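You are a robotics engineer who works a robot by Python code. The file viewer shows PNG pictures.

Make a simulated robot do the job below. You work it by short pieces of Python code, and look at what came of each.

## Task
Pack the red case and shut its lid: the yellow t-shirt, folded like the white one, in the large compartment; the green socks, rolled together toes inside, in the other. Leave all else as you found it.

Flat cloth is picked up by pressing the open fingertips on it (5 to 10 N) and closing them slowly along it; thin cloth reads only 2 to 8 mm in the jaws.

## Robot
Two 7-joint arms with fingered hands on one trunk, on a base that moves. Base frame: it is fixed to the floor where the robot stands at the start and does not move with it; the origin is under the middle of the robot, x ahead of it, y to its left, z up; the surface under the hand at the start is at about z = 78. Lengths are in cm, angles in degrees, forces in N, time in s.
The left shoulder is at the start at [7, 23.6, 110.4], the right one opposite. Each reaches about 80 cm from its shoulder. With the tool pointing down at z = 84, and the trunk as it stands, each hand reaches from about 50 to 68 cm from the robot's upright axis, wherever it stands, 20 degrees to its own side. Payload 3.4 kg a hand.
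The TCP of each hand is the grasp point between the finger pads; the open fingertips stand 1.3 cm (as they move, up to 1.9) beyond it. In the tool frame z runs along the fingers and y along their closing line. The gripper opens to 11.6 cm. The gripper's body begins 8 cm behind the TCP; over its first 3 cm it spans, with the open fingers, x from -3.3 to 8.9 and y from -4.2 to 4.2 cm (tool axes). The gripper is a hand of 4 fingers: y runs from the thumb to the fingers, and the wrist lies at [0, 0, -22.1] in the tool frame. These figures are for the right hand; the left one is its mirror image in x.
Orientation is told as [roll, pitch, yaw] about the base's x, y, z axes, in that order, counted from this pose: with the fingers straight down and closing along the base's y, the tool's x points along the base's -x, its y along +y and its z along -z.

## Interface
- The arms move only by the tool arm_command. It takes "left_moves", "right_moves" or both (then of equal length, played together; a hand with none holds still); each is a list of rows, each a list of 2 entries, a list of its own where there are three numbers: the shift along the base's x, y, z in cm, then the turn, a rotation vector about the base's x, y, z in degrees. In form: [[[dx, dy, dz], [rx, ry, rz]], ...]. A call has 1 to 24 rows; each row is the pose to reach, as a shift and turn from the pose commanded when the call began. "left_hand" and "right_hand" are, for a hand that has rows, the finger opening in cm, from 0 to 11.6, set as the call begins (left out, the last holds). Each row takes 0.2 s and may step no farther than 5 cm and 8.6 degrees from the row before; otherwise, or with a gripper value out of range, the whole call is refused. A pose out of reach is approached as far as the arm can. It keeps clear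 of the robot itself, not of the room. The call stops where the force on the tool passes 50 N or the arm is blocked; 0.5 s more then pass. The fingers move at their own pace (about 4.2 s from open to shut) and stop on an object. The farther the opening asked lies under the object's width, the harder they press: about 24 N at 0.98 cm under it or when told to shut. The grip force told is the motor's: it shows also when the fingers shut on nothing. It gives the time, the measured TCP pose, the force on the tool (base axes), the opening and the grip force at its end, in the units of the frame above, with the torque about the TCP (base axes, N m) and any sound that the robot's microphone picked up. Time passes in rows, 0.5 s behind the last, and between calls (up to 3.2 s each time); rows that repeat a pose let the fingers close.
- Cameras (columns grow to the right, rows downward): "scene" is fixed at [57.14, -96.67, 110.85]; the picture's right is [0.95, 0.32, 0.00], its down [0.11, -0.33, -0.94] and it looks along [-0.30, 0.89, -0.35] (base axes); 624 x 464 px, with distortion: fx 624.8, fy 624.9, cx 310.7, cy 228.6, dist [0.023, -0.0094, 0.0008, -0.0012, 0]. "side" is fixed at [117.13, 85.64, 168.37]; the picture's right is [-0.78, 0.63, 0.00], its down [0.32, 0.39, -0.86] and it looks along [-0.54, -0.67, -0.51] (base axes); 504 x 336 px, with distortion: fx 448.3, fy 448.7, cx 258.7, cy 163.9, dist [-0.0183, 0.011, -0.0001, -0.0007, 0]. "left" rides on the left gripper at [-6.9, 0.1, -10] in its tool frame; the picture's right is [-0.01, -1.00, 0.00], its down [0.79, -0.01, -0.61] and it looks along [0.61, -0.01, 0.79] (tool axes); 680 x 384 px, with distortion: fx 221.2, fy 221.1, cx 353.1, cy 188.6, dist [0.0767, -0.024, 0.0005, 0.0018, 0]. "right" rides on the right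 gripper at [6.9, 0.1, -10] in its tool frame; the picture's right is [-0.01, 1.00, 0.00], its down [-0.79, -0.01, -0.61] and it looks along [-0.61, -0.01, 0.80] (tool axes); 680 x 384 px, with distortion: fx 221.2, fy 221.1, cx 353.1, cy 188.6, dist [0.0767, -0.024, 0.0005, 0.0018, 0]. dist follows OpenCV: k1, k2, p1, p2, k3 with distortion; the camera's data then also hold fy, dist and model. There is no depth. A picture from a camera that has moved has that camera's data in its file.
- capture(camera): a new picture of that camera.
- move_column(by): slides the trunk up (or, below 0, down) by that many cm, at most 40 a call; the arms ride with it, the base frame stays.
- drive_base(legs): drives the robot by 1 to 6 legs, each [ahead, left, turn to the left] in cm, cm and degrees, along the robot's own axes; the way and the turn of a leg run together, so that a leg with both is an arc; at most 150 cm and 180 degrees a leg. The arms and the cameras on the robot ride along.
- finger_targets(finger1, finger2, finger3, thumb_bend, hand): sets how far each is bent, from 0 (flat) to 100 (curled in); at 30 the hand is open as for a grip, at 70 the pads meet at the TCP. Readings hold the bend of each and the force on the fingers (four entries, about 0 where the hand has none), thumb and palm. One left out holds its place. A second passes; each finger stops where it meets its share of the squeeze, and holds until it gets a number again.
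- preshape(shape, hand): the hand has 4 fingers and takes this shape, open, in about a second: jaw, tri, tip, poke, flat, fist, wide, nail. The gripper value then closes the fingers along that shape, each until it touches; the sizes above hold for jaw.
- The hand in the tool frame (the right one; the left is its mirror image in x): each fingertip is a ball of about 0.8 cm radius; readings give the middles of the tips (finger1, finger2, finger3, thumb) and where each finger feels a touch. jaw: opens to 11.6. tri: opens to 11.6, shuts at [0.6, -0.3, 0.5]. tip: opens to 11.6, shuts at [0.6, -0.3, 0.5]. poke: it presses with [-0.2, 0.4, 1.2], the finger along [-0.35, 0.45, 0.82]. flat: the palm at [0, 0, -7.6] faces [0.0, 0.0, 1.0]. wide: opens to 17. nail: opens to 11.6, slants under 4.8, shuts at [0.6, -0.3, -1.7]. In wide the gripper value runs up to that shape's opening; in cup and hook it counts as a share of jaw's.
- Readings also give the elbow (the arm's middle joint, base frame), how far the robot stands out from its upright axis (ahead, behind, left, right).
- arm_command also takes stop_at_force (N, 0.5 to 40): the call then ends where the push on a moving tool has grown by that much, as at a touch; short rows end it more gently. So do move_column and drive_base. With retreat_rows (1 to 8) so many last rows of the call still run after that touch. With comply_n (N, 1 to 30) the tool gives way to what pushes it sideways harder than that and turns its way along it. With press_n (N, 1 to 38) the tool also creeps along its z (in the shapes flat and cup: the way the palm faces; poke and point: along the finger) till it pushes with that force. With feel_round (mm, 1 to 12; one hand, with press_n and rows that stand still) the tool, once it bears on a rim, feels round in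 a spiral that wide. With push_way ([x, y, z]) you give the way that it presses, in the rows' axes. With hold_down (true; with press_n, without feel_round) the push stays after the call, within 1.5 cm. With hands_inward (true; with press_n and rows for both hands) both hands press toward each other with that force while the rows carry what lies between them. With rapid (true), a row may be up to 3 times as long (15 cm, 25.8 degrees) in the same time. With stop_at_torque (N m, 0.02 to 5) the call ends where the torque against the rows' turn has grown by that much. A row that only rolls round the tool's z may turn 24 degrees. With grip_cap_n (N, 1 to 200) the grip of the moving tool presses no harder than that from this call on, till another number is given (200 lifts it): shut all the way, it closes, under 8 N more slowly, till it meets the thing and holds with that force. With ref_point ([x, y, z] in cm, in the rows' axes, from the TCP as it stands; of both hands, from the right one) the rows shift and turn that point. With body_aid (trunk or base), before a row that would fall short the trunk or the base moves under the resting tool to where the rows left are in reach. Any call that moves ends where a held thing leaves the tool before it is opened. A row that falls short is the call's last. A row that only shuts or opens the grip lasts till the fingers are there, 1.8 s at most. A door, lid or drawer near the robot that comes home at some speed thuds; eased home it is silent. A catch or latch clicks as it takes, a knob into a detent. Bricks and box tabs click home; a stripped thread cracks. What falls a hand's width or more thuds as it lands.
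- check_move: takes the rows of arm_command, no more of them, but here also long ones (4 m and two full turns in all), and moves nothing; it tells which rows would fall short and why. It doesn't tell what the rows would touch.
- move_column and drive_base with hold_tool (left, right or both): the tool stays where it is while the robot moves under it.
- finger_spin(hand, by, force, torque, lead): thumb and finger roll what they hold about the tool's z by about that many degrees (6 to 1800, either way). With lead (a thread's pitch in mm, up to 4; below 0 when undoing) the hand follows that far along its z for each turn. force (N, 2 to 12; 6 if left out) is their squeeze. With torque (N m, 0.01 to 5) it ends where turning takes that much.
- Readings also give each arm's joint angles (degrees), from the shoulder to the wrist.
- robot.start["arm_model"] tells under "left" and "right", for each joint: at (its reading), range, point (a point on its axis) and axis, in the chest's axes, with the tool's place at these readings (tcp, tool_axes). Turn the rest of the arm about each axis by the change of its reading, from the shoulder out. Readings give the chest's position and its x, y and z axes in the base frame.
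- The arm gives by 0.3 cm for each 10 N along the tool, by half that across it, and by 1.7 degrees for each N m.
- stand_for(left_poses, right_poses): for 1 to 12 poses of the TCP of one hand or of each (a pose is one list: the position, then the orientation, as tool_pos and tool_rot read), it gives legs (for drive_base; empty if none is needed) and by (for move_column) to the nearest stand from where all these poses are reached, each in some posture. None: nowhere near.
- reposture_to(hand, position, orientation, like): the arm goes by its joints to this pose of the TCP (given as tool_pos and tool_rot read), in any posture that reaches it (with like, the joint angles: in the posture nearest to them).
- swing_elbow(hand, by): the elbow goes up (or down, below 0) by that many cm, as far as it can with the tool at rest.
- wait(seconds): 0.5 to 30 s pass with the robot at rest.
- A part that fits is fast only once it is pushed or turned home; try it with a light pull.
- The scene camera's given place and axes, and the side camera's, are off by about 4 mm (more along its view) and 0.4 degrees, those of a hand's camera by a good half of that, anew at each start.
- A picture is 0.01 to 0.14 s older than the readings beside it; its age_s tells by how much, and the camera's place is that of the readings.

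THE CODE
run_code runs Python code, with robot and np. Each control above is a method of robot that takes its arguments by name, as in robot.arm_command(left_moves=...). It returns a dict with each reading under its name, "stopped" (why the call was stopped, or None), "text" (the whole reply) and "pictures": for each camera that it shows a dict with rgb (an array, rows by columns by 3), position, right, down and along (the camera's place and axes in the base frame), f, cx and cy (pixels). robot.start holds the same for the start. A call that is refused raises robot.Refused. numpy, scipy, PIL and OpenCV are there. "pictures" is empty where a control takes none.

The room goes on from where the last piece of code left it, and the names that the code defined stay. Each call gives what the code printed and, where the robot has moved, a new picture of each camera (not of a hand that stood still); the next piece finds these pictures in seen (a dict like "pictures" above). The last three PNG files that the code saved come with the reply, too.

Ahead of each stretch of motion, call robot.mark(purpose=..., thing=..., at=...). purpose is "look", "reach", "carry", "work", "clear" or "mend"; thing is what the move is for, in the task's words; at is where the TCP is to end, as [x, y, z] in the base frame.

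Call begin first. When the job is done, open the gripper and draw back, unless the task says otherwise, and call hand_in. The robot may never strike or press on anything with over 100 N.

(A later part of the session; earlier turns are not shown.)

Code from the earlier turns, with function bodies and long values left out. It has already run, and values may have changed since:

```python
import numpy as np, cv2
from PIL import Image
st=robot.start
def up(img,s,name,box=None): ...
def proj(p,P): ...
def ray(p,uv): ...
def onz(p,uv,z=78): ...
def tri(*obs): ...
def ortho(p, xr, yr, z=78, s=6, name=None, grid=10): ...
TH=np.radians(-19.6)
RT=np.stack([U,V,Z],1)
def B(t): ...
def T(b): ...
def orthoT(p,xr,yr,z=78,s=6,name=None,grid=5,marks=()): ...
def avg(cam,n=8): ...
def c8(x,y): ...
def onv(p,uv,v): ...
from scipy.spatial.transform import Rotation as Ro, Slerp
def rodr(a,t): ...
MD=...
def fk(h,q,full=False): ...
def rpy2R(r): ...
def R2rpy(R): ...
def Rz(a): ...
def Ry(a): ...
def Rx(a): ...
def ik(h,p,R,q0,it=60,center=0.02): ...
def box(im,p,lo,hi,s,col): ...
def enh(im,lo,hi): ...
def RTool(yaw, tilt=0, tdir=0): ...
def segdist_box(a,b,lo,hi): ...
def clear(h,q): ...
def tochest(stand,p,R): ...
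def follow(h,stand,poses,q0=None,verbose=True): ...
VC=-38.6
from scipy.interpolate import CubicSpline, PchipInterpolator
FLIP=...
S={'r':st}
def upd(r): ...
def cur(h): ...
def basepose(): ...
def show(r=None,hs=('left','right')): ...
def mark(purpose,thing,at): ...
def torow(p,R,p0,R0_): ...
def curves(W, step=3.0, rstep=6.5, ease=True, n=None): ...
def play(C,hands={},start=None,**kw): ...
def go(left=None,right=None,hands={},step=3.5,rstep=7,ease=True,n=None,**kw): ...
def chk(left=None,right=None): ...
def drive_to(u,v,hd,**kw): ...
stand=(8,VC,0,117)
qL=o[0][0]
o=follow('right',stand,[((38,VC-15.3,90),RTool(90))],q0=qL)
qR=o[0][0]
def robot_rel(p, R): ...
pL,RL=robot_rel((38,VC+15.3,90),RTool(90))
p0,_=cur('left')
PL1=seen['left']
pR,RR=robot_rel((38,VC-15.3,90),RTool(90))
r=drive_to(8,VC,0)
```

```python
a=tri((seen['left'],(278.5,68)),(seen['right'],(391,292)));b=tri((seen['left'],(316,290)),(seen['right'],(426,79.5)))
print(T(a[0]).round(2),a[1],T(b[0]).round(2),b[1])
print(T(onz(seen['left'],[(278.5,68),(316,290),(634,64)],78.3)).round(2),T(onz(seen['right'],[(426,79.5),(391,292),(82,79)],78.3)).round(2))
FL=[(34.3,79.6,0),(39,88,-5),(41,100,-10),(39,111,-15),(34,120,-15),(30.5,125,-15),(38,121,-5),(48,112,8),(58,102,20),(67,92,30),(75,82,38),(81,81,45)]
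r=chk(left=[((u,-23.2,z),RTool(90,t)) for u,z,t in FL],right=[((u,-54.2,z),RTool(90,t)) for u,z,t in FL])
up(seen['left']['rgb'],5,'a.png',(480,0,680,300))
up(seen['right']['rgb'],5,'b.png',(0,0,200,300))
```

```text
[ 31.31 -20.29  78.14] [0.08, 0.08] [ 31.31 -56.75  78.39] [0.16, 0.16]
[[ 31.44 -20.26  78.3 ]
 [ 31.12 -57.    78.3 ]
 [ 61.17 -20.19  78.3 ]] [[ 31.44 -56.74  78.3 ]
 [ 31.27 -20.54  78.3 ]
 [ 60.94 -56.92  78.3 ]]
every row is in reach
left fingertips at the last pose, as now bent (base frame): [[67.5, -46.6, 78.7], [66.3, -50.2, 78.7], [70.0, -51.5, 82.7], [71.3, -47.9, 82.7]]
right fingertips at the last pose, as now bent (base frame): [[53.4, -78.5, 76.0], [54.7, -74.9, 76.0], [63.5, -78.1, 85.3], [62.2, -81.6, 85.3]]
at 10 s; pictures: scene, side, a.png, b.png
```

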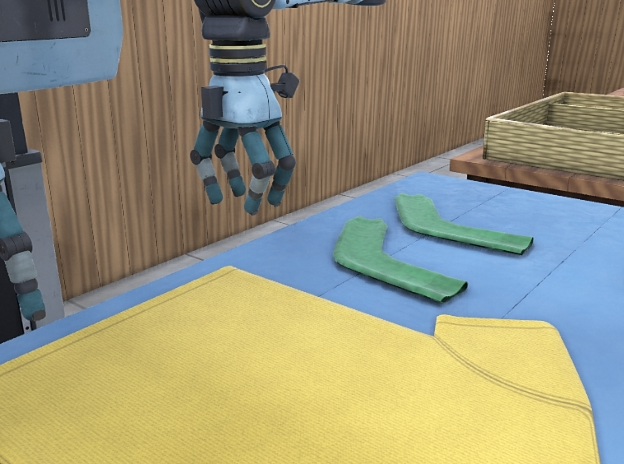

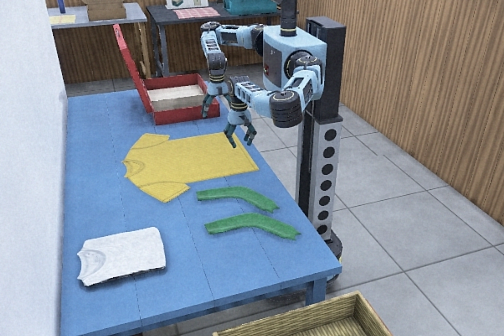

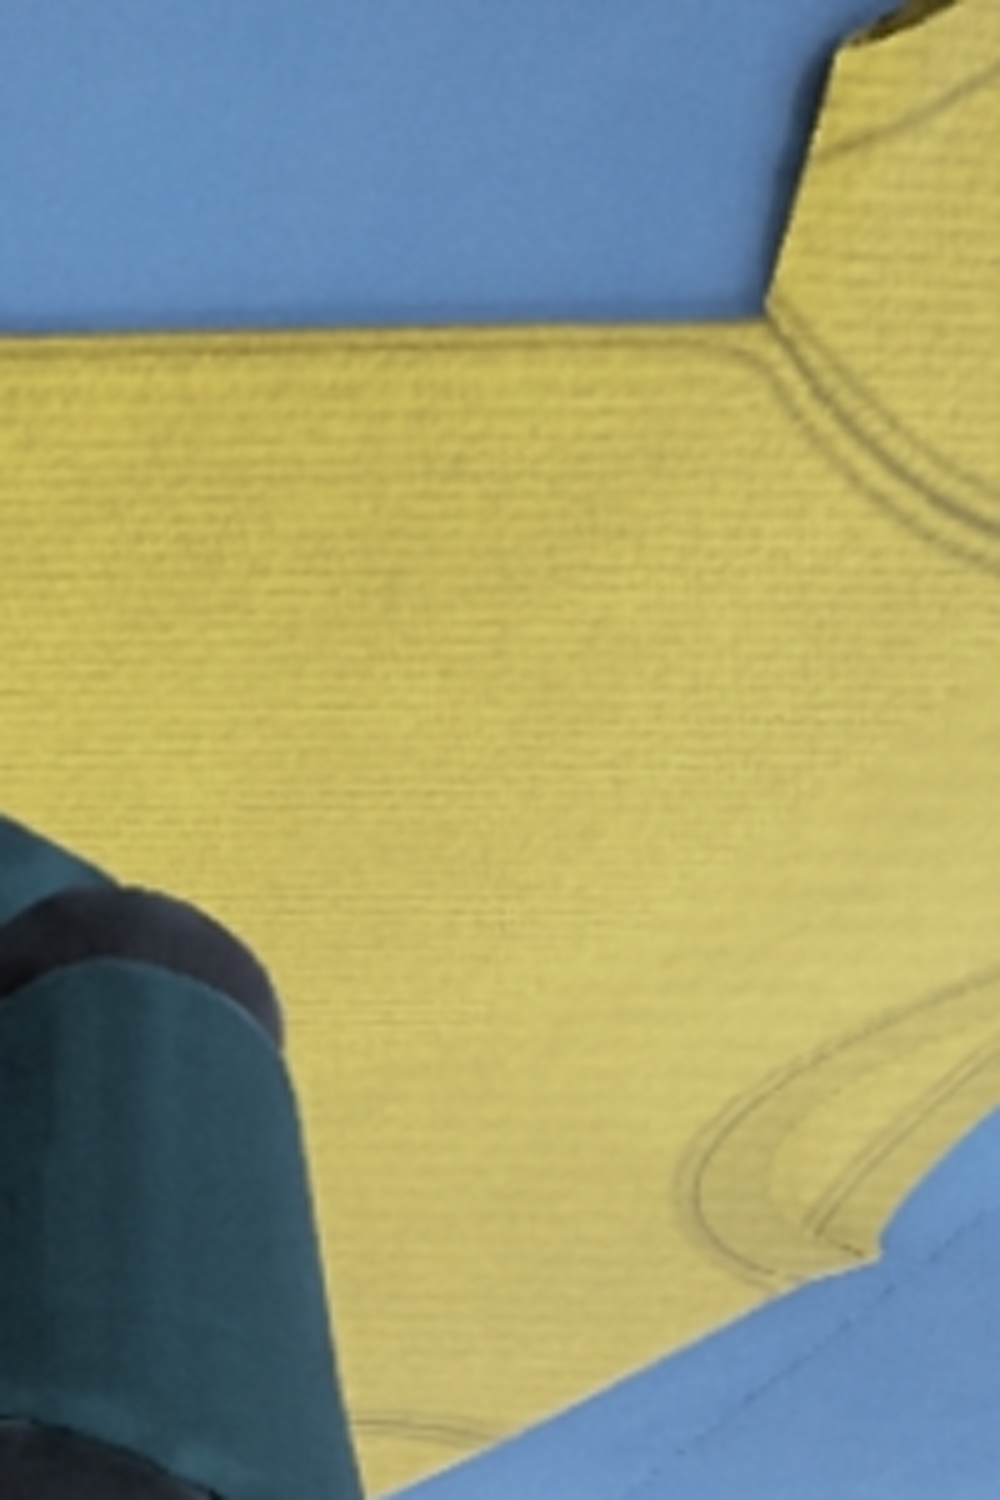

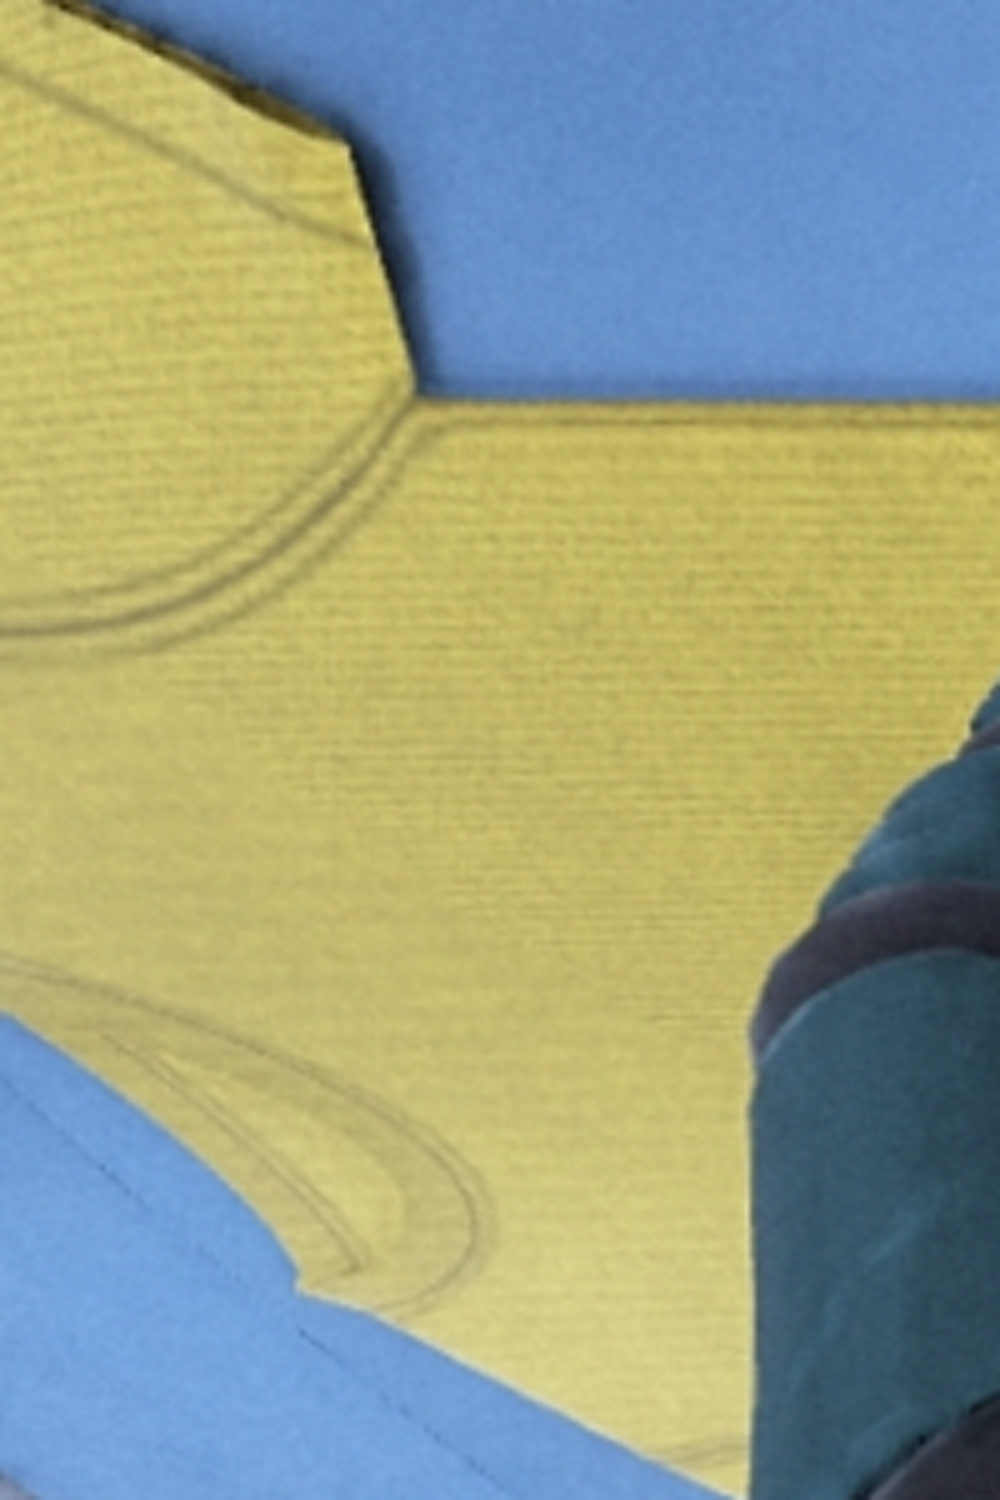

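```python
mark('reach','yellow t-shirt',(35.1,-23.2,79.6))
Rv=RTool(90)
r=go(left=[((36.5,-23.2,84),Rv),((35.1,-23.2,80.3),Rv)],right=[((36.5,-53.9,84),Rv),((35.1,-53.9,80.3),Rv)],hands={'left':5,'right':5},step=1.6)
show()
ZR=[[0,0,0],[0,0,0]]
def still(hs,n,hands={},**kw):
    a={h+'_moves':[ZR]*n for h in hs};a.update({h+'_hand':float(v) for h,v in hands.items()})
    return upd(robot.arm_command(**a,**kw))
r=still(('left','right'),5,press_n=8)
show();print(r['text'])
```

```text
t 13.1 stopped None base [ 7.80e+00 -3.87e+01 -1.00e-01  1.17e+02]
  left [ 35.04 -23.13  80.31] rpy [ 0.  -0.1 90.2] F [ 0.9 -1.   1.4] w 4.93 g 0.0 ff [0.0, 0.1, 0.1, 0.0, 0.0, 0.1] q [  70   56 -106  138 -122   78   88] el [ 31.   6. 110.]
  right [ 35.03 -53.85  80.3 ] rpy [ 0.2  0.  89.8] F [-0.2  5.9  2.5] w 5.03 g 0.0 ff [0.0, 0.0, 0.0, 0.1, 0.1, 0.0] q [  72   55 -108  138 -122   77   88] el [ 32. -83. 111.]
t 14.5 stopped None base [ 7.80e+00 -3.87e+01 -1.00e-01  1.17e+02]
  left [ 34.95 -23.16  79.87] rpy [ 0.  -0.1 90.2] F [ 0.8 -1.   2. ] w 4.93 g 0.2 ff [0.0, 0.0, 0.0, 0.0, 0.1, 0.1] q [  70   55 -106  138 -123   78   88] el [ 31.   6. 110.]
  right [ 35.02 -53.82  79.9 ] rpy [ 0.2  0.  89.8] F [-1.   5.8  2.8] w 5.03 g 0.0 ff [0.0, 0.0, 0.0, 0.0, 0.0, 0.0] q [  71   55 -108  138 -122   77   88] el [ 32. -83. 110.]
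t: 14.5
left_tool_pos: [25.16, -33.54, 79.87]
left_tool_rot: [0.0, -0.1, 70.6]
left_contact_force: [0.4, -1.2, 2.0]
left_mean force: [0.5, -1.16, 1.65]
left_wrist_torque: [0.1, 0.01, 0.07]
left_gripper_width: 4.93
left_grasp_force: 0.2
left_shape: jaw
left_bend: [53.0, 53.0, 53.0, 53.0]
left_finger forces: [0.0, 0.0, 0.0, 0.0, 0.1, 0.1]
left_fingertips: [[-1.83, 3.2, 0.46], [1.9, 3.26, 0.49], [1.91, -3.15, 0.45], [-1.96, -3.32, 0.44]]
left_joint angles: [69.6, 55.4, -106.4, 138.0, -123.2, 77.7, 88.3]
left_elbow: [31.6, -4.9, 110.1]
right_tool_pos: [14.94, -62.45, 79.9]
right_tool_rot: [0.2, 0.0, 70.2]
right_contact_force: [1.0, 5.8, 2.8]
right_mean force: [1.32, 5.85, 2.69]
right_wrist_torque: [-0.78, 0.06, 0.09]
right_gripper_width: 5.03
right_grasp_force: 0.0
right_shape: jaw
right_bend: [53.0, 53.0, 53.0, 52.0]
right_finger forces: [0.0, 0.0, 0.0, 0.0, 0.0, 0.0]
right_fingertips: [[1.89, 3.33, 0.47], [-1.83, 3.29, 0.49], [-1.89, -3.27, 0.36], [1.84, -3.34, 0.4]]
right_joint angles: [71.3, 54.8, -107.8, 137.7, -122.3, 76.9, 88.5]
right_elbow: [2.0, -88.8, 110.5]
left joints allow a turn about the tool's z of: [270.0, -90.0]
right joints allow a turn about the tool's z of: [90.0, -270.0]
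trunk travel left (down, up): [-67.7, 26.3]
robot x, y, heading: [-5.62, -39.07, -19.7]
stands out: [34.0, 26.0, 51.0, 51.0]
chest position: [-5.25, -39.03, 117.05]
chest axes: [[0.9417, -0.3363, -0.002], [0.3363, 0.9417, 0.0], [0.0018, -0.0006, 1.0]]
at 14 s; pictures: scene, right, left, side
```

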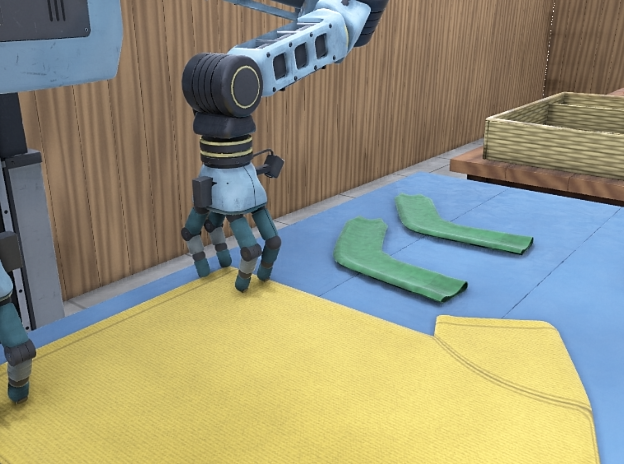

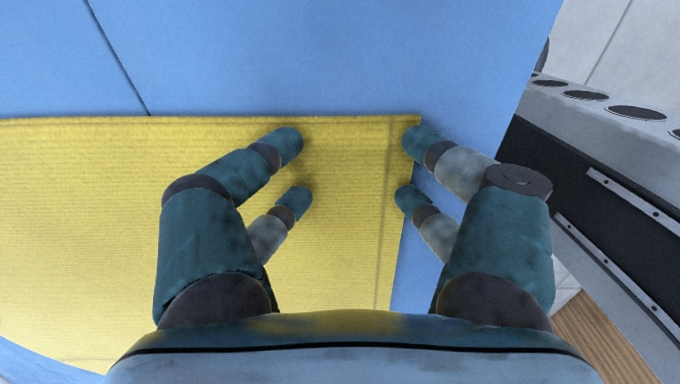

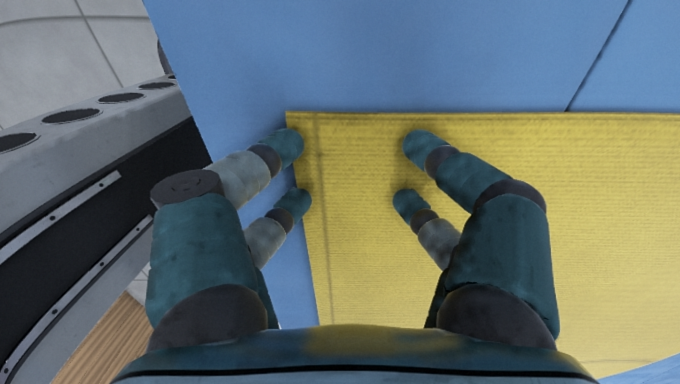

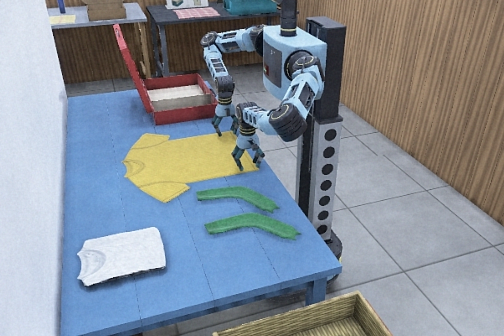

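```python
r=still(('left','right'),9,press_n=8)
show();print(r['text'][:200]);print(r['left_fingertips'],r['right_fingertips'])
```

```text
t 16.9 stopped None base [ 7.800e+00 -3.870e+01 -1.000e-01  1.171e+02]
  left [ 34.99 -23.18  79.5 ] rpy [-0.1 -0.1 90.1] F [ 0.7 -0.2  7.5] w 5.01 g 0.1 ff [0.0, 0.0, 0.0, 0.0, 0.0, 0.0] q [  69   55 -107  137 -124   77   88] el [ 31.   6. 110.]
  right [ 35.04 -53.81  79.54] rpy [ 0.2 -0.1 89.8] F [0.2 4.9 9.8] w 5.04 g 0.1 ff [0.0, 0.0, 0.0, 0.1, 0.0, 0.1] q [  71   55 -108  137 -123   76   88] el [ 32. -83. 110.]
t: 16.9
left_tool_pos: [25.19, -33.58, 79.5]
left_tool_rot: [-0.1, -0.1, 70.5]
left_contact_force: [0.6, -0.4, 7.5]
left_mean force: [0.57, -1.2, 5.03]
left_wrist_torque: [0.13, 0.01, 0.06]
left_gripp
[[-1.93, 3.31, 0.4], [1.88, 3.2, 0.38], [1.91, -3.27, 0.45], [-1.96, -3.32, 0.44]] [[1.88, 3.31, 0.37], [-1.9, 3.28, 0.42], [-1.92, -3.29, 0.47], [1.84, -3.34, 0.4]]
at 17 s; pictures: scene, right, left, side
```

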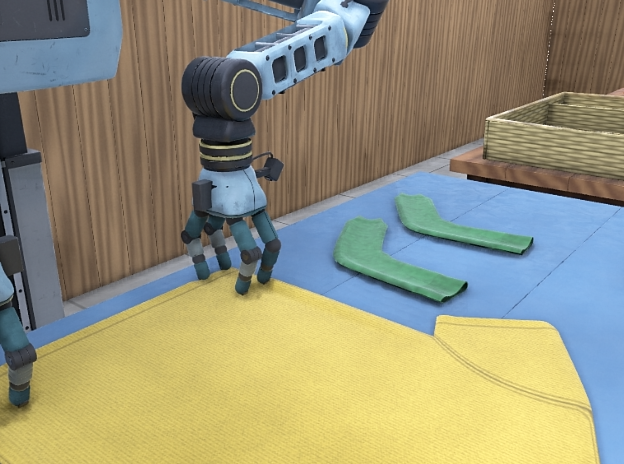

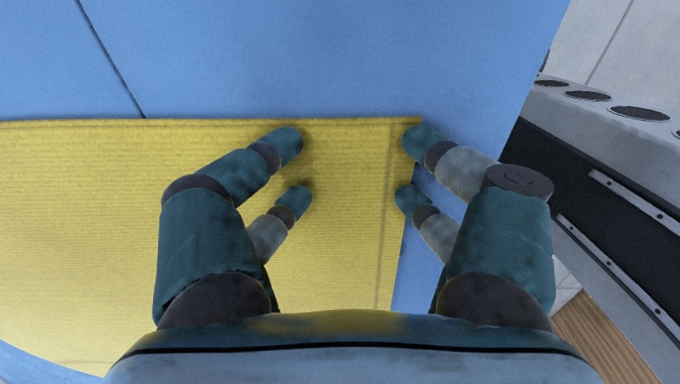

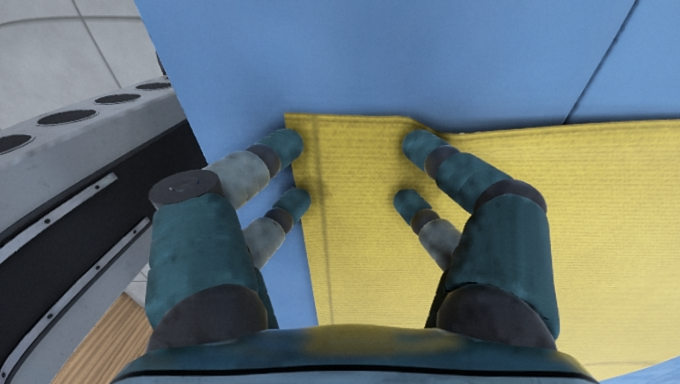

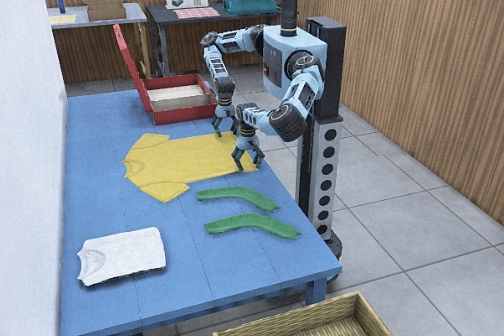

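```python
r=still(('left','right'),11,hands={'left':0,'right':0},press_n=8)
show();print(r['left_fingertips'],r['right_fingertips'])
```

```text
t 24.2 stopped None base [ 7.800e+00 -3.870e+01 -1.000e-01  1.171e+02]
  left [ 35.03 -23.18  79.64] rpy [ 0.   0.  90.2] F [ 2.2 -1.3  7.8] w 0.0 g 24.0 ff [0.1, 0.0, 0.0, 0.0, 0.1, 0.1] q [  69   55 -106  138 -124   77   88] el [ 31.   6. 110.]
  right [ 35.07 -53.81  79.68] rpy [ 0.1 -0.2 89.8] F [1.  6.1 9. ] w 0.0 g 24.0 ff [0.0, 0.0, 0.0, 0.0, 0.0, 0.0] q [  71   55 -108  137 -123   77   88] el [ 32. -83. 110.]
[[-1.9, 1.08, 0.44], [1.82, 1.03, 0.5], [1.85, -0.53, 0.47], [-1.75, -0.47, 0.57]] [[1.95, 0.89, 0.54], [-1.95, 1.04, 0.53], [-1.9, -0.75, 0.58], [1.88, -0.71, 0.47]]
at 24 s; pictures: scene, right, left, side
```

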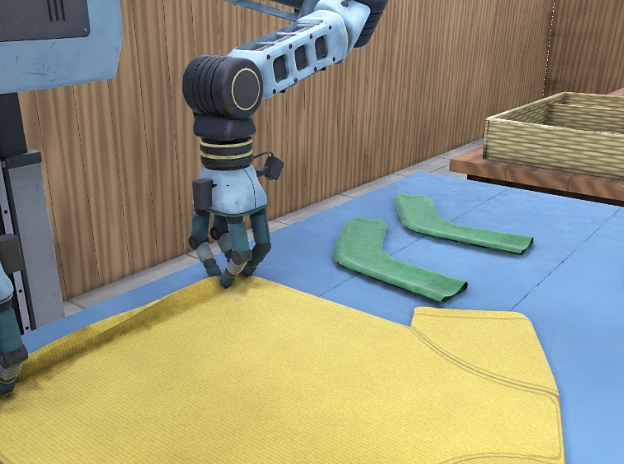

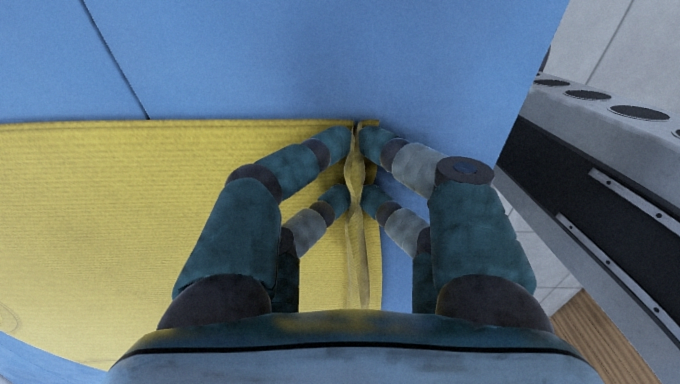

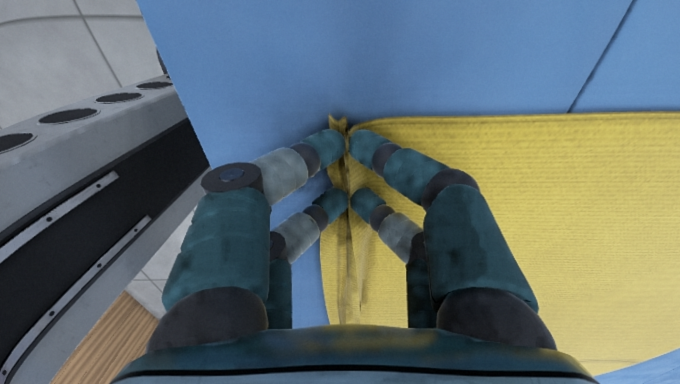

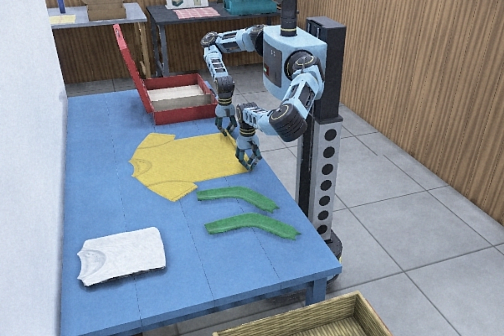

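```python
VL,VR=-23.15,-53.85
def both(path,**kw):
    return go(left=[((u,VL,z),RTool(90,t)) for u,z,t in path],right=[((u,VR,z),RTool(90,t)) for u,z,t in path],**kw)
mark('work','yellow t-shirt',(31,VL,124))
r=both([(36.5,84,-1),(39.5,91,-5),(41,100,-10)],step=2.0)
show()
```

```text
t 27.4 stopped None base [ 7.800e+00 -3.870e+01 -1.000e-01  1.168e+02]
  left [ 40.96 -23.1   99.76] rpy [ 9.9  0.  90. ] F [ 0.5 -2.1  0.9] w 0.0 g 24.4 ff [0.0, 0.0, 0.0, 0.1, 0.1, 0.1] q [ 92  53 -83 127 -74  99  76] el [ 34.   5. 118.]
  right [ 41.06 -53.86  99.77] rpy [ 9.7  0.3 90.1] F [-0.6  6.2  2.1] w 0.0 g 24.6 ff [0.0, 0.0, 0.0, 0.1, 0.0, 0.1] q [ 93  52 -84 127 -74  99  76] el [ 34. -82. 118.]
at 27 s; pictures: scene, right, left, side
```

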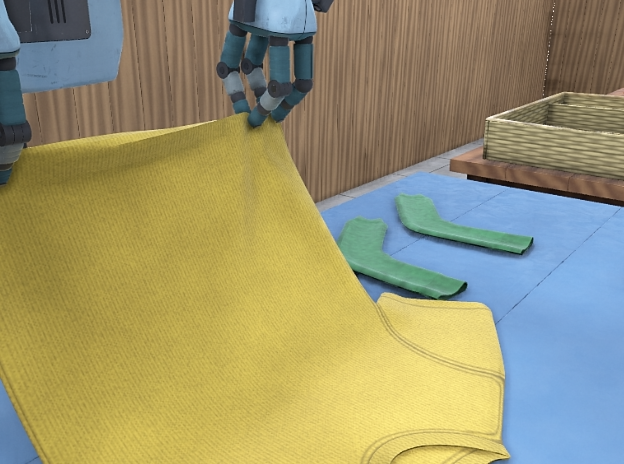

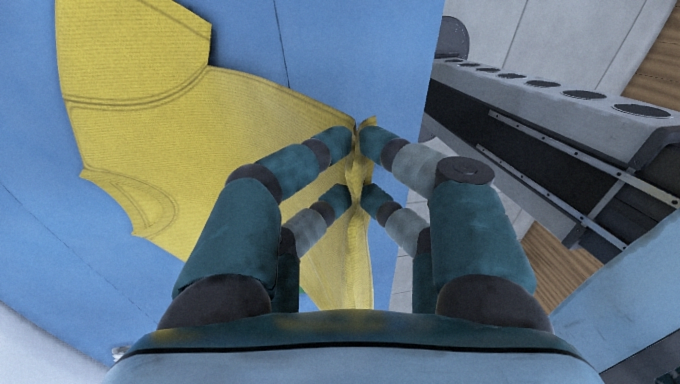

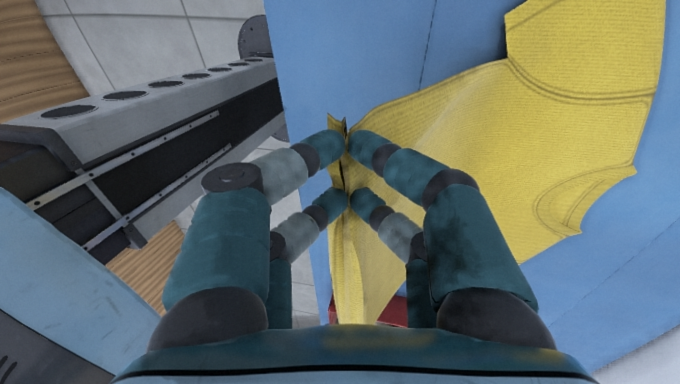

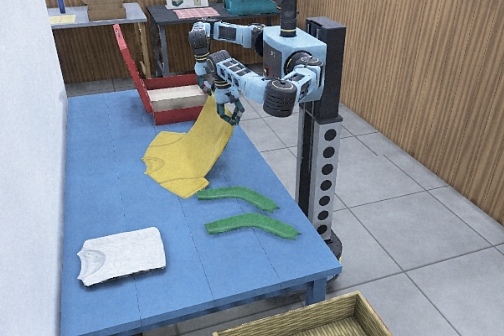

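```python
VL,VR=-26.5,-57.2
r=both([(39.5,110,-14),(35,119,-15),(31,124.5,-15)],step=1.8)
show()
up(seen['side']['rgb'],5,'a.png',(130,0,330,220))
```

```text
t 34.8 stopped None base [ 7.80e+00 -3.87e+01 -1.00e-01  1.17e+02]
  left [ 31.01 -26.55 124.5 ] rpy [15.   0.1 90. ] F [ 0.7 -2.1  0.6] w 0.0 g 24.3 ff [0.1, 0.0, 0.1, 0.0, 0.0, 0.0] q [126  39 -71 110 -28 114  94] el [ 33.   0. 131.]
  right [ 31.02 -57.26 124.5 ] rpy [15.1  0.  90.1] F [-0.1  5.9  2. ] w 0.0 g 23.8 ff [0.0, 0.0, 0.0, 0.0, 0.0, 0.1] q [151  53 -99 114 -23 115  74] el [ 24. -82. 133.]
at 35 s; pictures: scene, right, left, side, a.png
```

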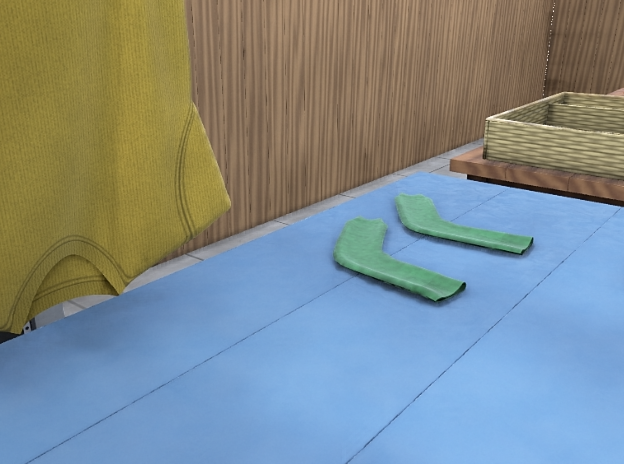

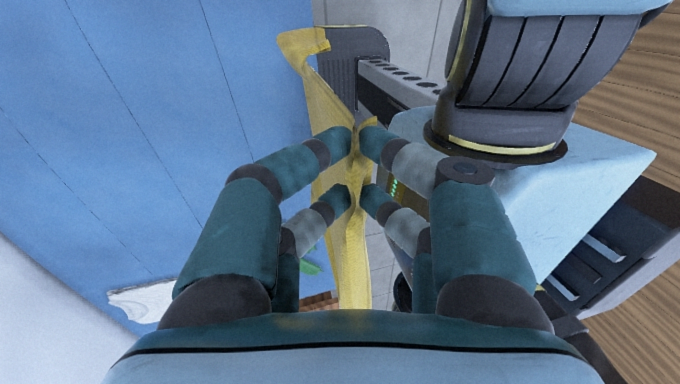

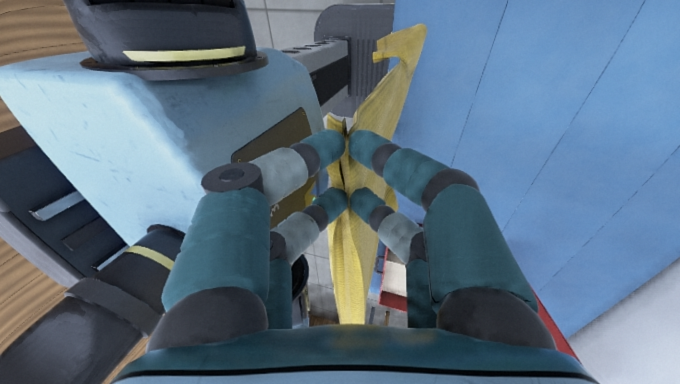

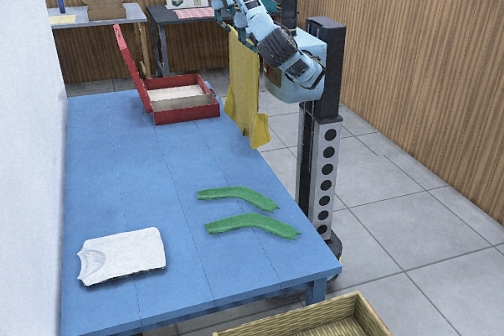

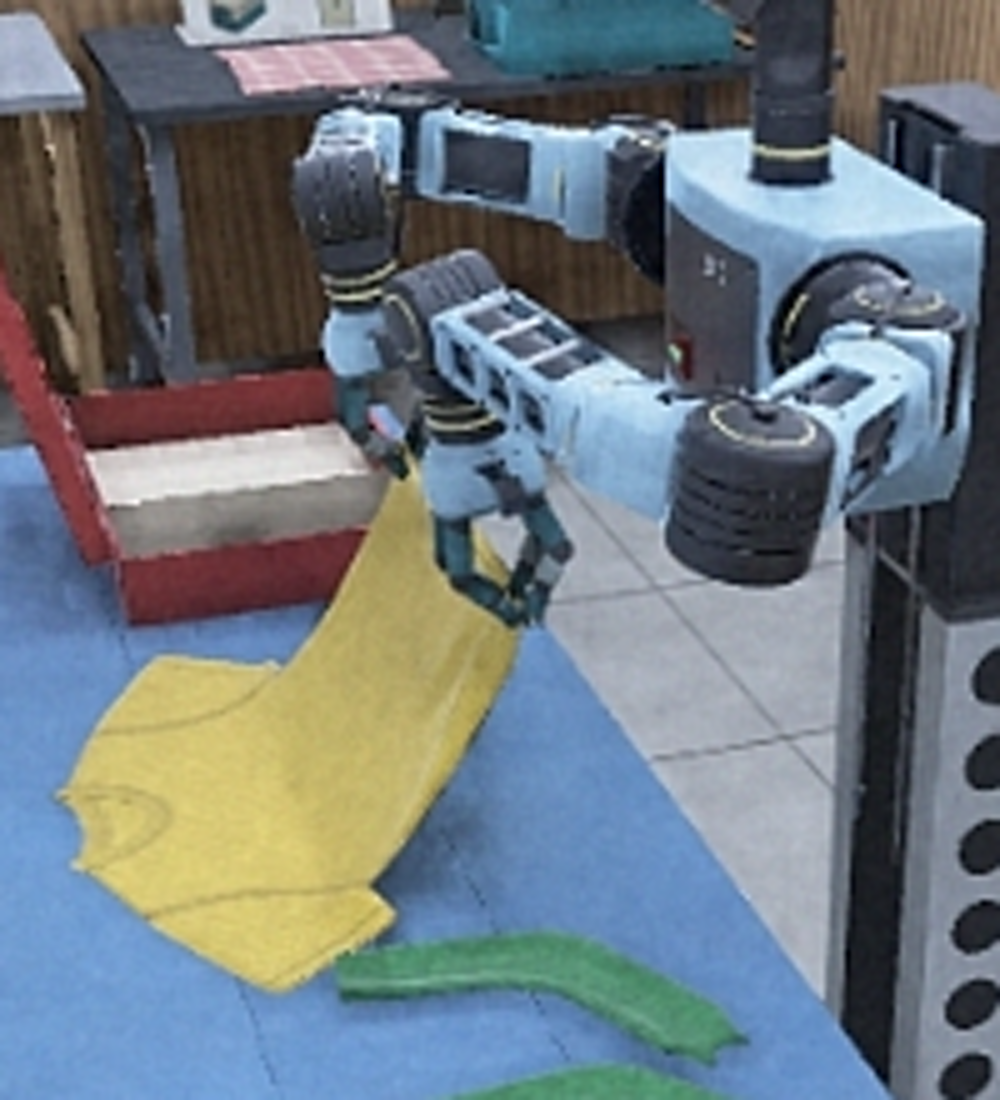

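```python
def cap(c):
    r=robot.capture(camera=c);return r['pictures'][c] if 'pictures' in r else r
def caps(*cs): return {c:cap(c) for c in (cs or ('scene','side','left','right'))}
K=caps()
up(K['side']['rgb'],7,'a.png',(190,10,310,170))
up(K['scene']['rgb'],3,'b.png',(0,60,320,380))
Image.fromarray(np.concatenate([cv2.resize(K['left']['rgb'][0:200,290:470],None,fx=4,fy=4,interpolation=cv2.INTER_CUBIC),cv2.resize(K['right']['rgb'][0:200,240:420],None,fx=4,fy=4,interpolation=cv2.INTER_CUBIC)],1)).save('c.png')
def onu(p,uv,u):
    d=T(ray(p,[uv])[0]);o=T(p['position']);return o+d*(u-o[0])/d[0]
for u in (29,31,33): print(u,onu(K['scene'],(119,295),u).round(1),onu(K['scene'],(18,335),u).round(1))
```

```text
29 [ 29.  -34.9  78.8] [ 29.  -46.8  79. ]
31 [ 31.  -36.2  79.9] [ 31.  -47.6  80.1]
33 [ 33.  -37.5  81.1] [ 33.  -48.5  81.2]
at 38 s; pictures: a.png, b.png, c.png
```

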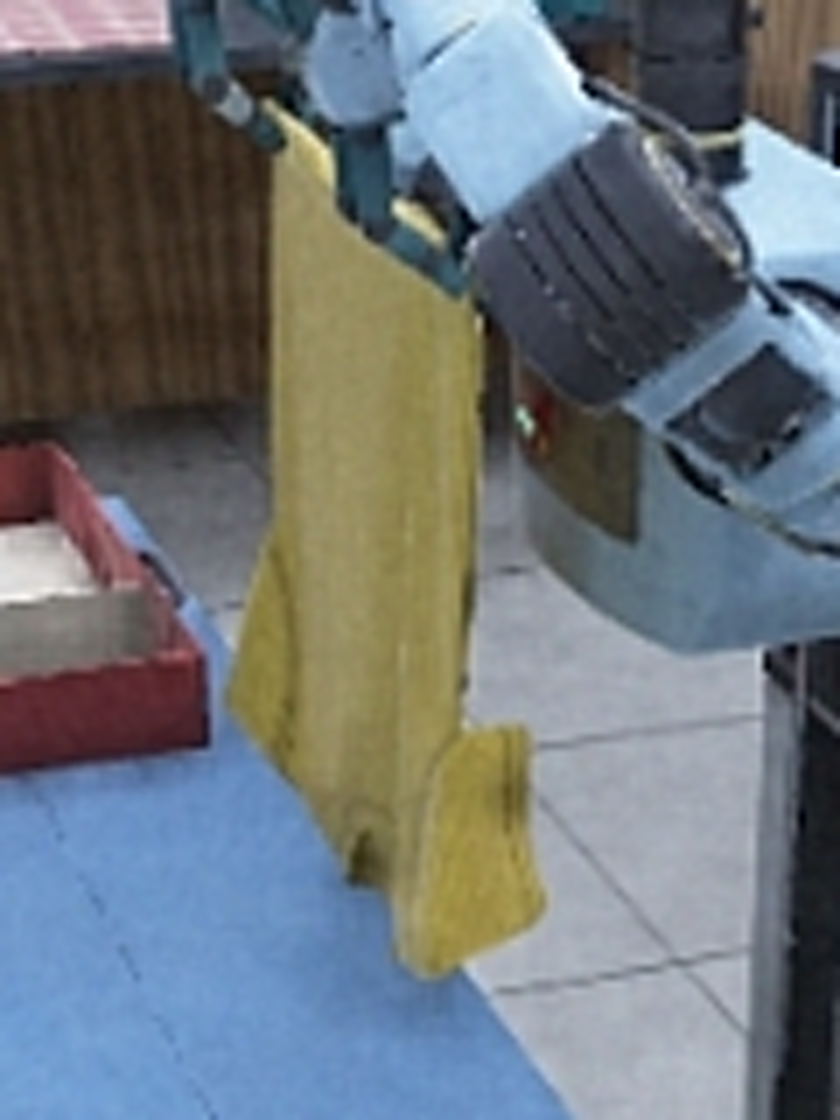

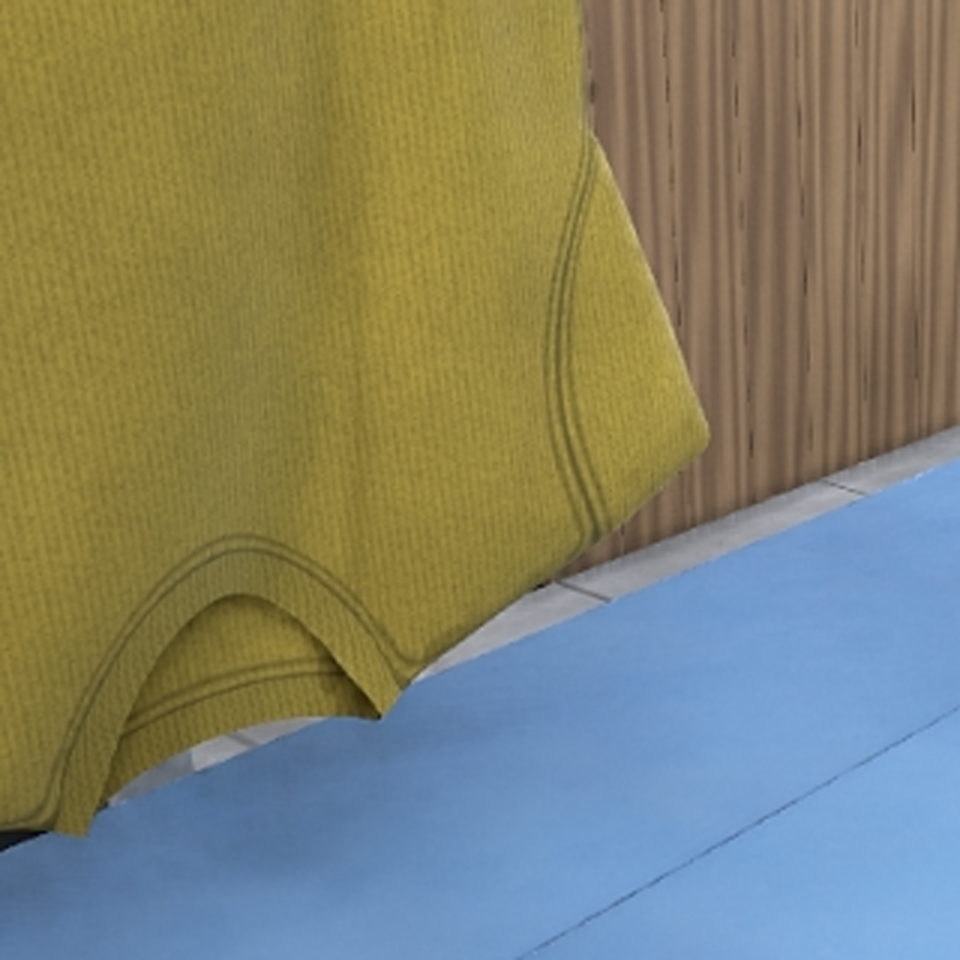

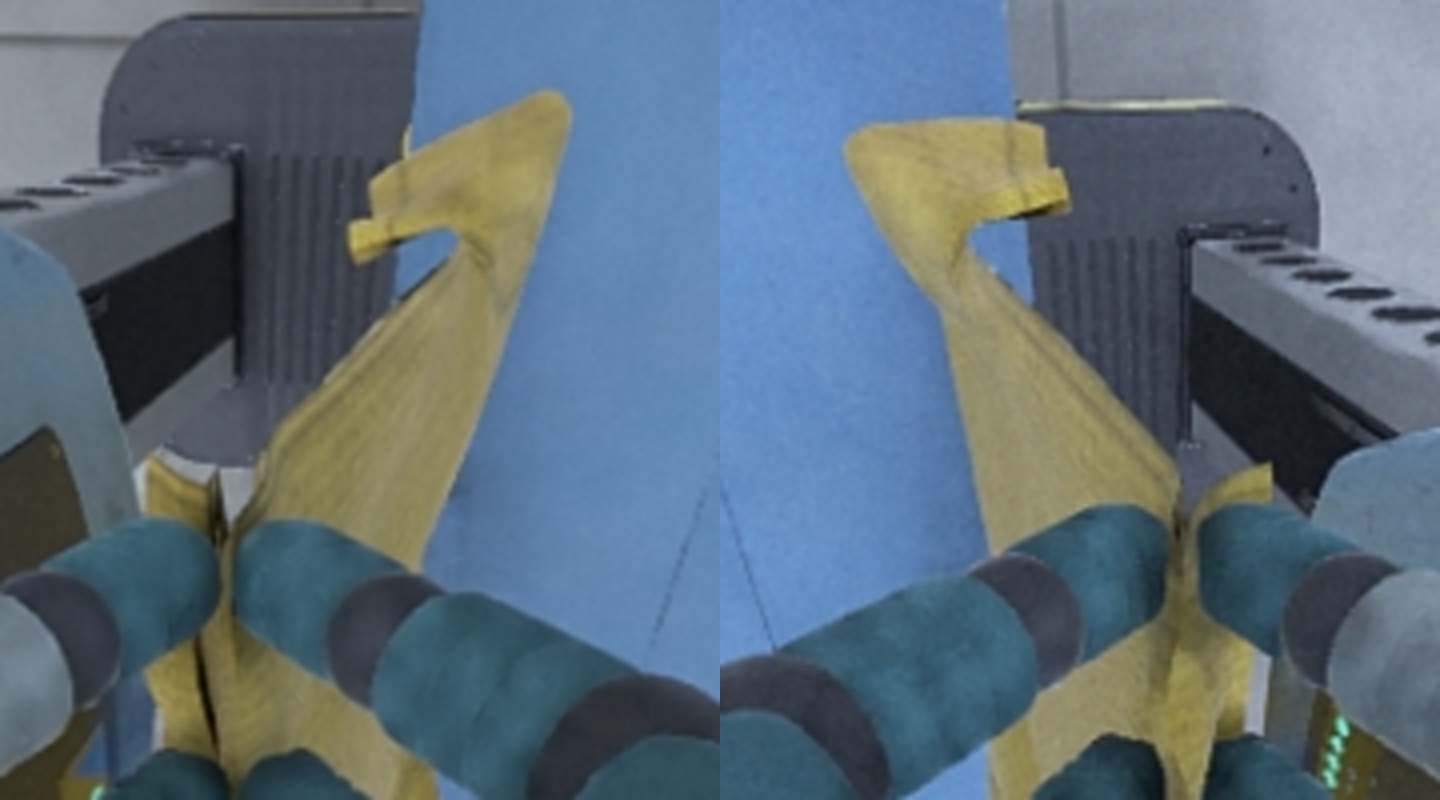

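```python
mark('work','yellow t-shirt',(76.5,VL,81))
r=both([(34,123.5,-12),(38,121,-7),(46,114.5,0),(56,104.5,8),(65.5,94.5,15),(71.5,87.5,21)],step=2.2)
show()
K=caps()
orthoT(K['side'],(20,100),(-85,0),z=78.4,s=12,name='a.png')
```

```text
t 45.4 stopped None base [ 7.800e+00 -3.870e+01 -1.000e-01  1.169e+02]
  left [ 71.51 -26.44  87.46] rpy [-20.9  -0.1  89.8] F [ 0.7 -0.2  1.2] w 0.0 g 24.1 ff [0.0, 0.1, 0.0, 0.0, 0.0, 0.1] q [  93   22 -111   71  -99   59   54] el [ 41.  -7. 117.]
  right [ 71.5  -57.14  87.46] rpy [-20.9  -0.1  90.1] F [-1.2  5.7  2.2] w 0.0 g 23.8 ff [0.0, 0.0, 0.0, 0.0, 0.1, 0.1] q [  99   29 -121   75  -92   52   49] el [ 40. -73. 120.]
at 46 s; pictures: scene, right, left, side, a.png
```

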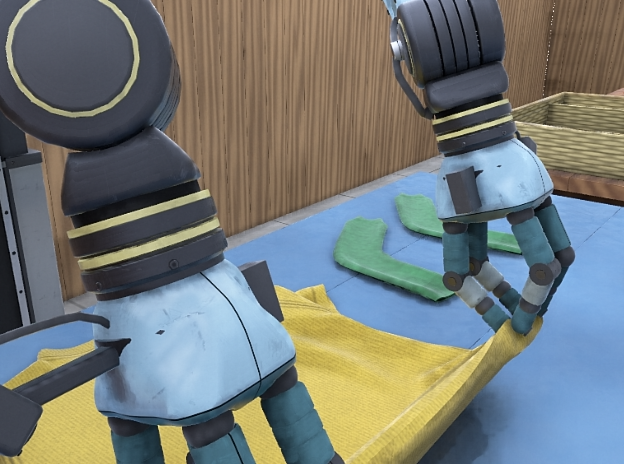

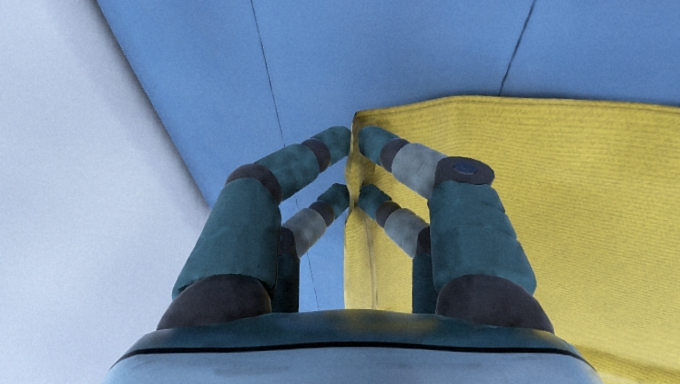

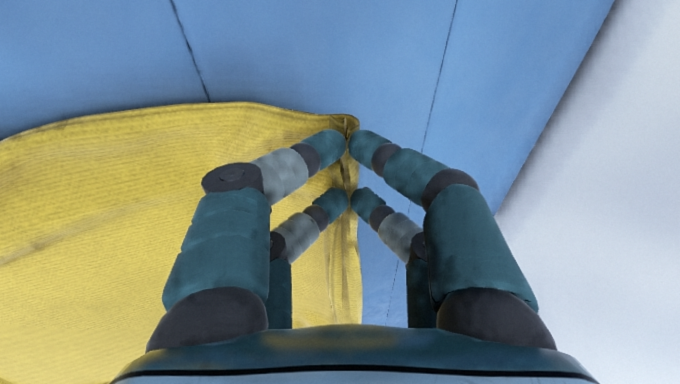

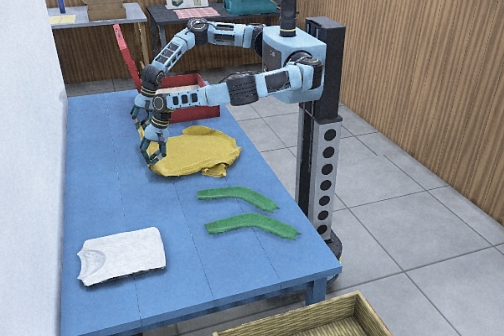

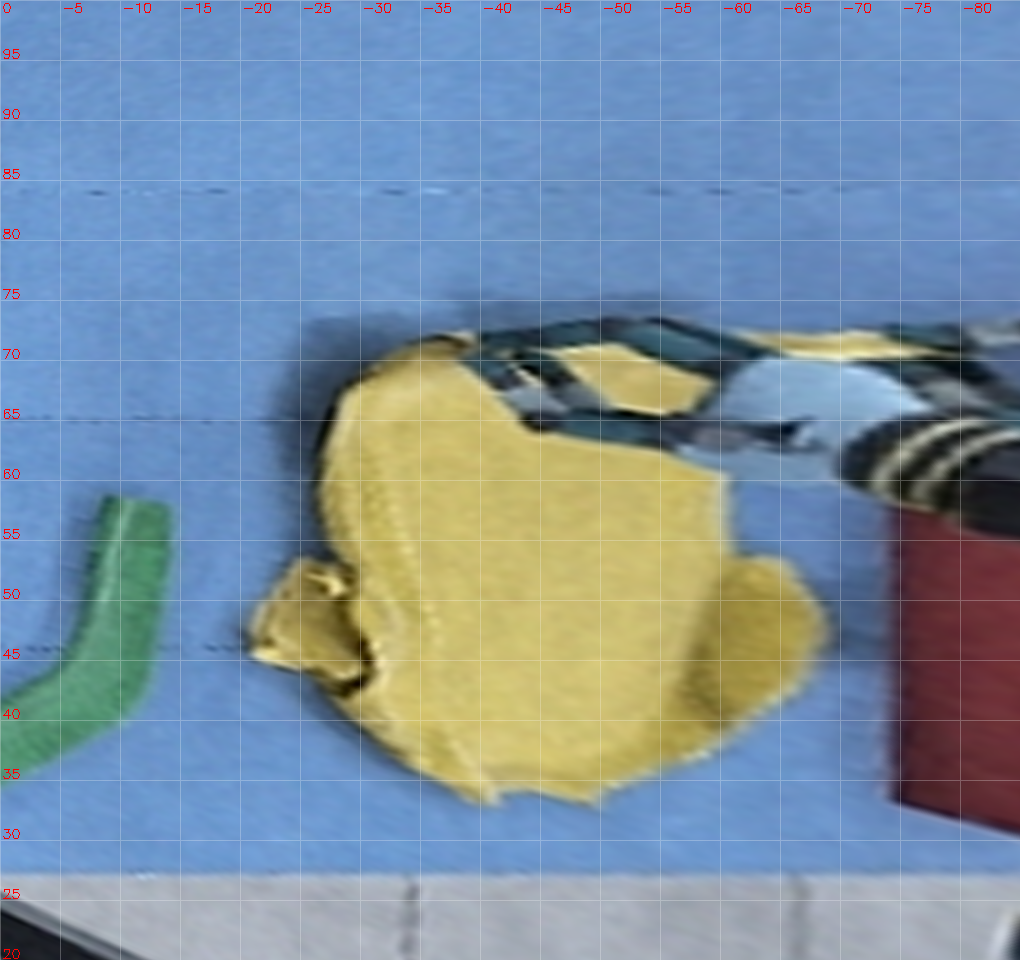

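```python
r=both([(74.8,83.5,25),(76.7,81.2,28)],step=1.5)
show()
mark('clear','yellow t-shirt',(80,VL,88))
r=still(('left','right'),3,hands={'left':3.0,'right':3.0})
r=both([(79,81.3,32),(81.5,81.8,38),(82,84,40),(79,89,35)],step=1.5)
show()
K=caps()
orthoT(K['side'],(20,100),(-85,0),z=78.4,s=12,name='a.png')
```

```text
t 48.7 stopped None base [ 7.800e+00 -3.870e+01 -1.000e-01  1.169e+02]
  left [ 76.69 -26.48  81.3 ] rpy [-28.   -0.1  90.1] F [1.1 0.3 0.7] w 0.0 g 24.2 ff [0.1, 0.1, 0.0, 0.1, 0.0, 0.1] q [  83   13 -112   51 -104   47   51] el [ 42. -12. 112.]
  right [ 76.7  -57.22  81.29] rpy [-27.8  -0.2  90.1] F [-1.1  5.1  1.9] w 0.0 g 24.1 ff [0.0, 0.0, 0.1, 0.0, 0.0, 0.0] q [  87   20 -121   56  -95   40   46] el [ 41. -69. 114.]
t 52.9 stopped None base [ 7.80e+00 -3.87e+01 -1.00e-01  1.17e+02]
  left [ 79.04 -26.48  88.97] rpy [-35.1   0.2  90.2] F [1.7 0.9 0.5] w 3.11 g 0.1 ff [0.1, 0.0, 0.0, 0.1, 0.0, 0.0] q [  90   16 -112   59 -108   48   56] el [ 42. -10. 116.]
  right [ 78.94 -57.18  89.03] rpy [-35.1   0.1  89.9] F [-1.1  5.1  1.2] w 3.12 g 0.0 ff [0.0, 0.0, 0.0, 0.0, 0.0, 0.0] q [  97   23 -123   64 -100   40   53] el [ 41. -71. 119.]
at 53 s; pictures: scene, right, left, side, a.png
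```

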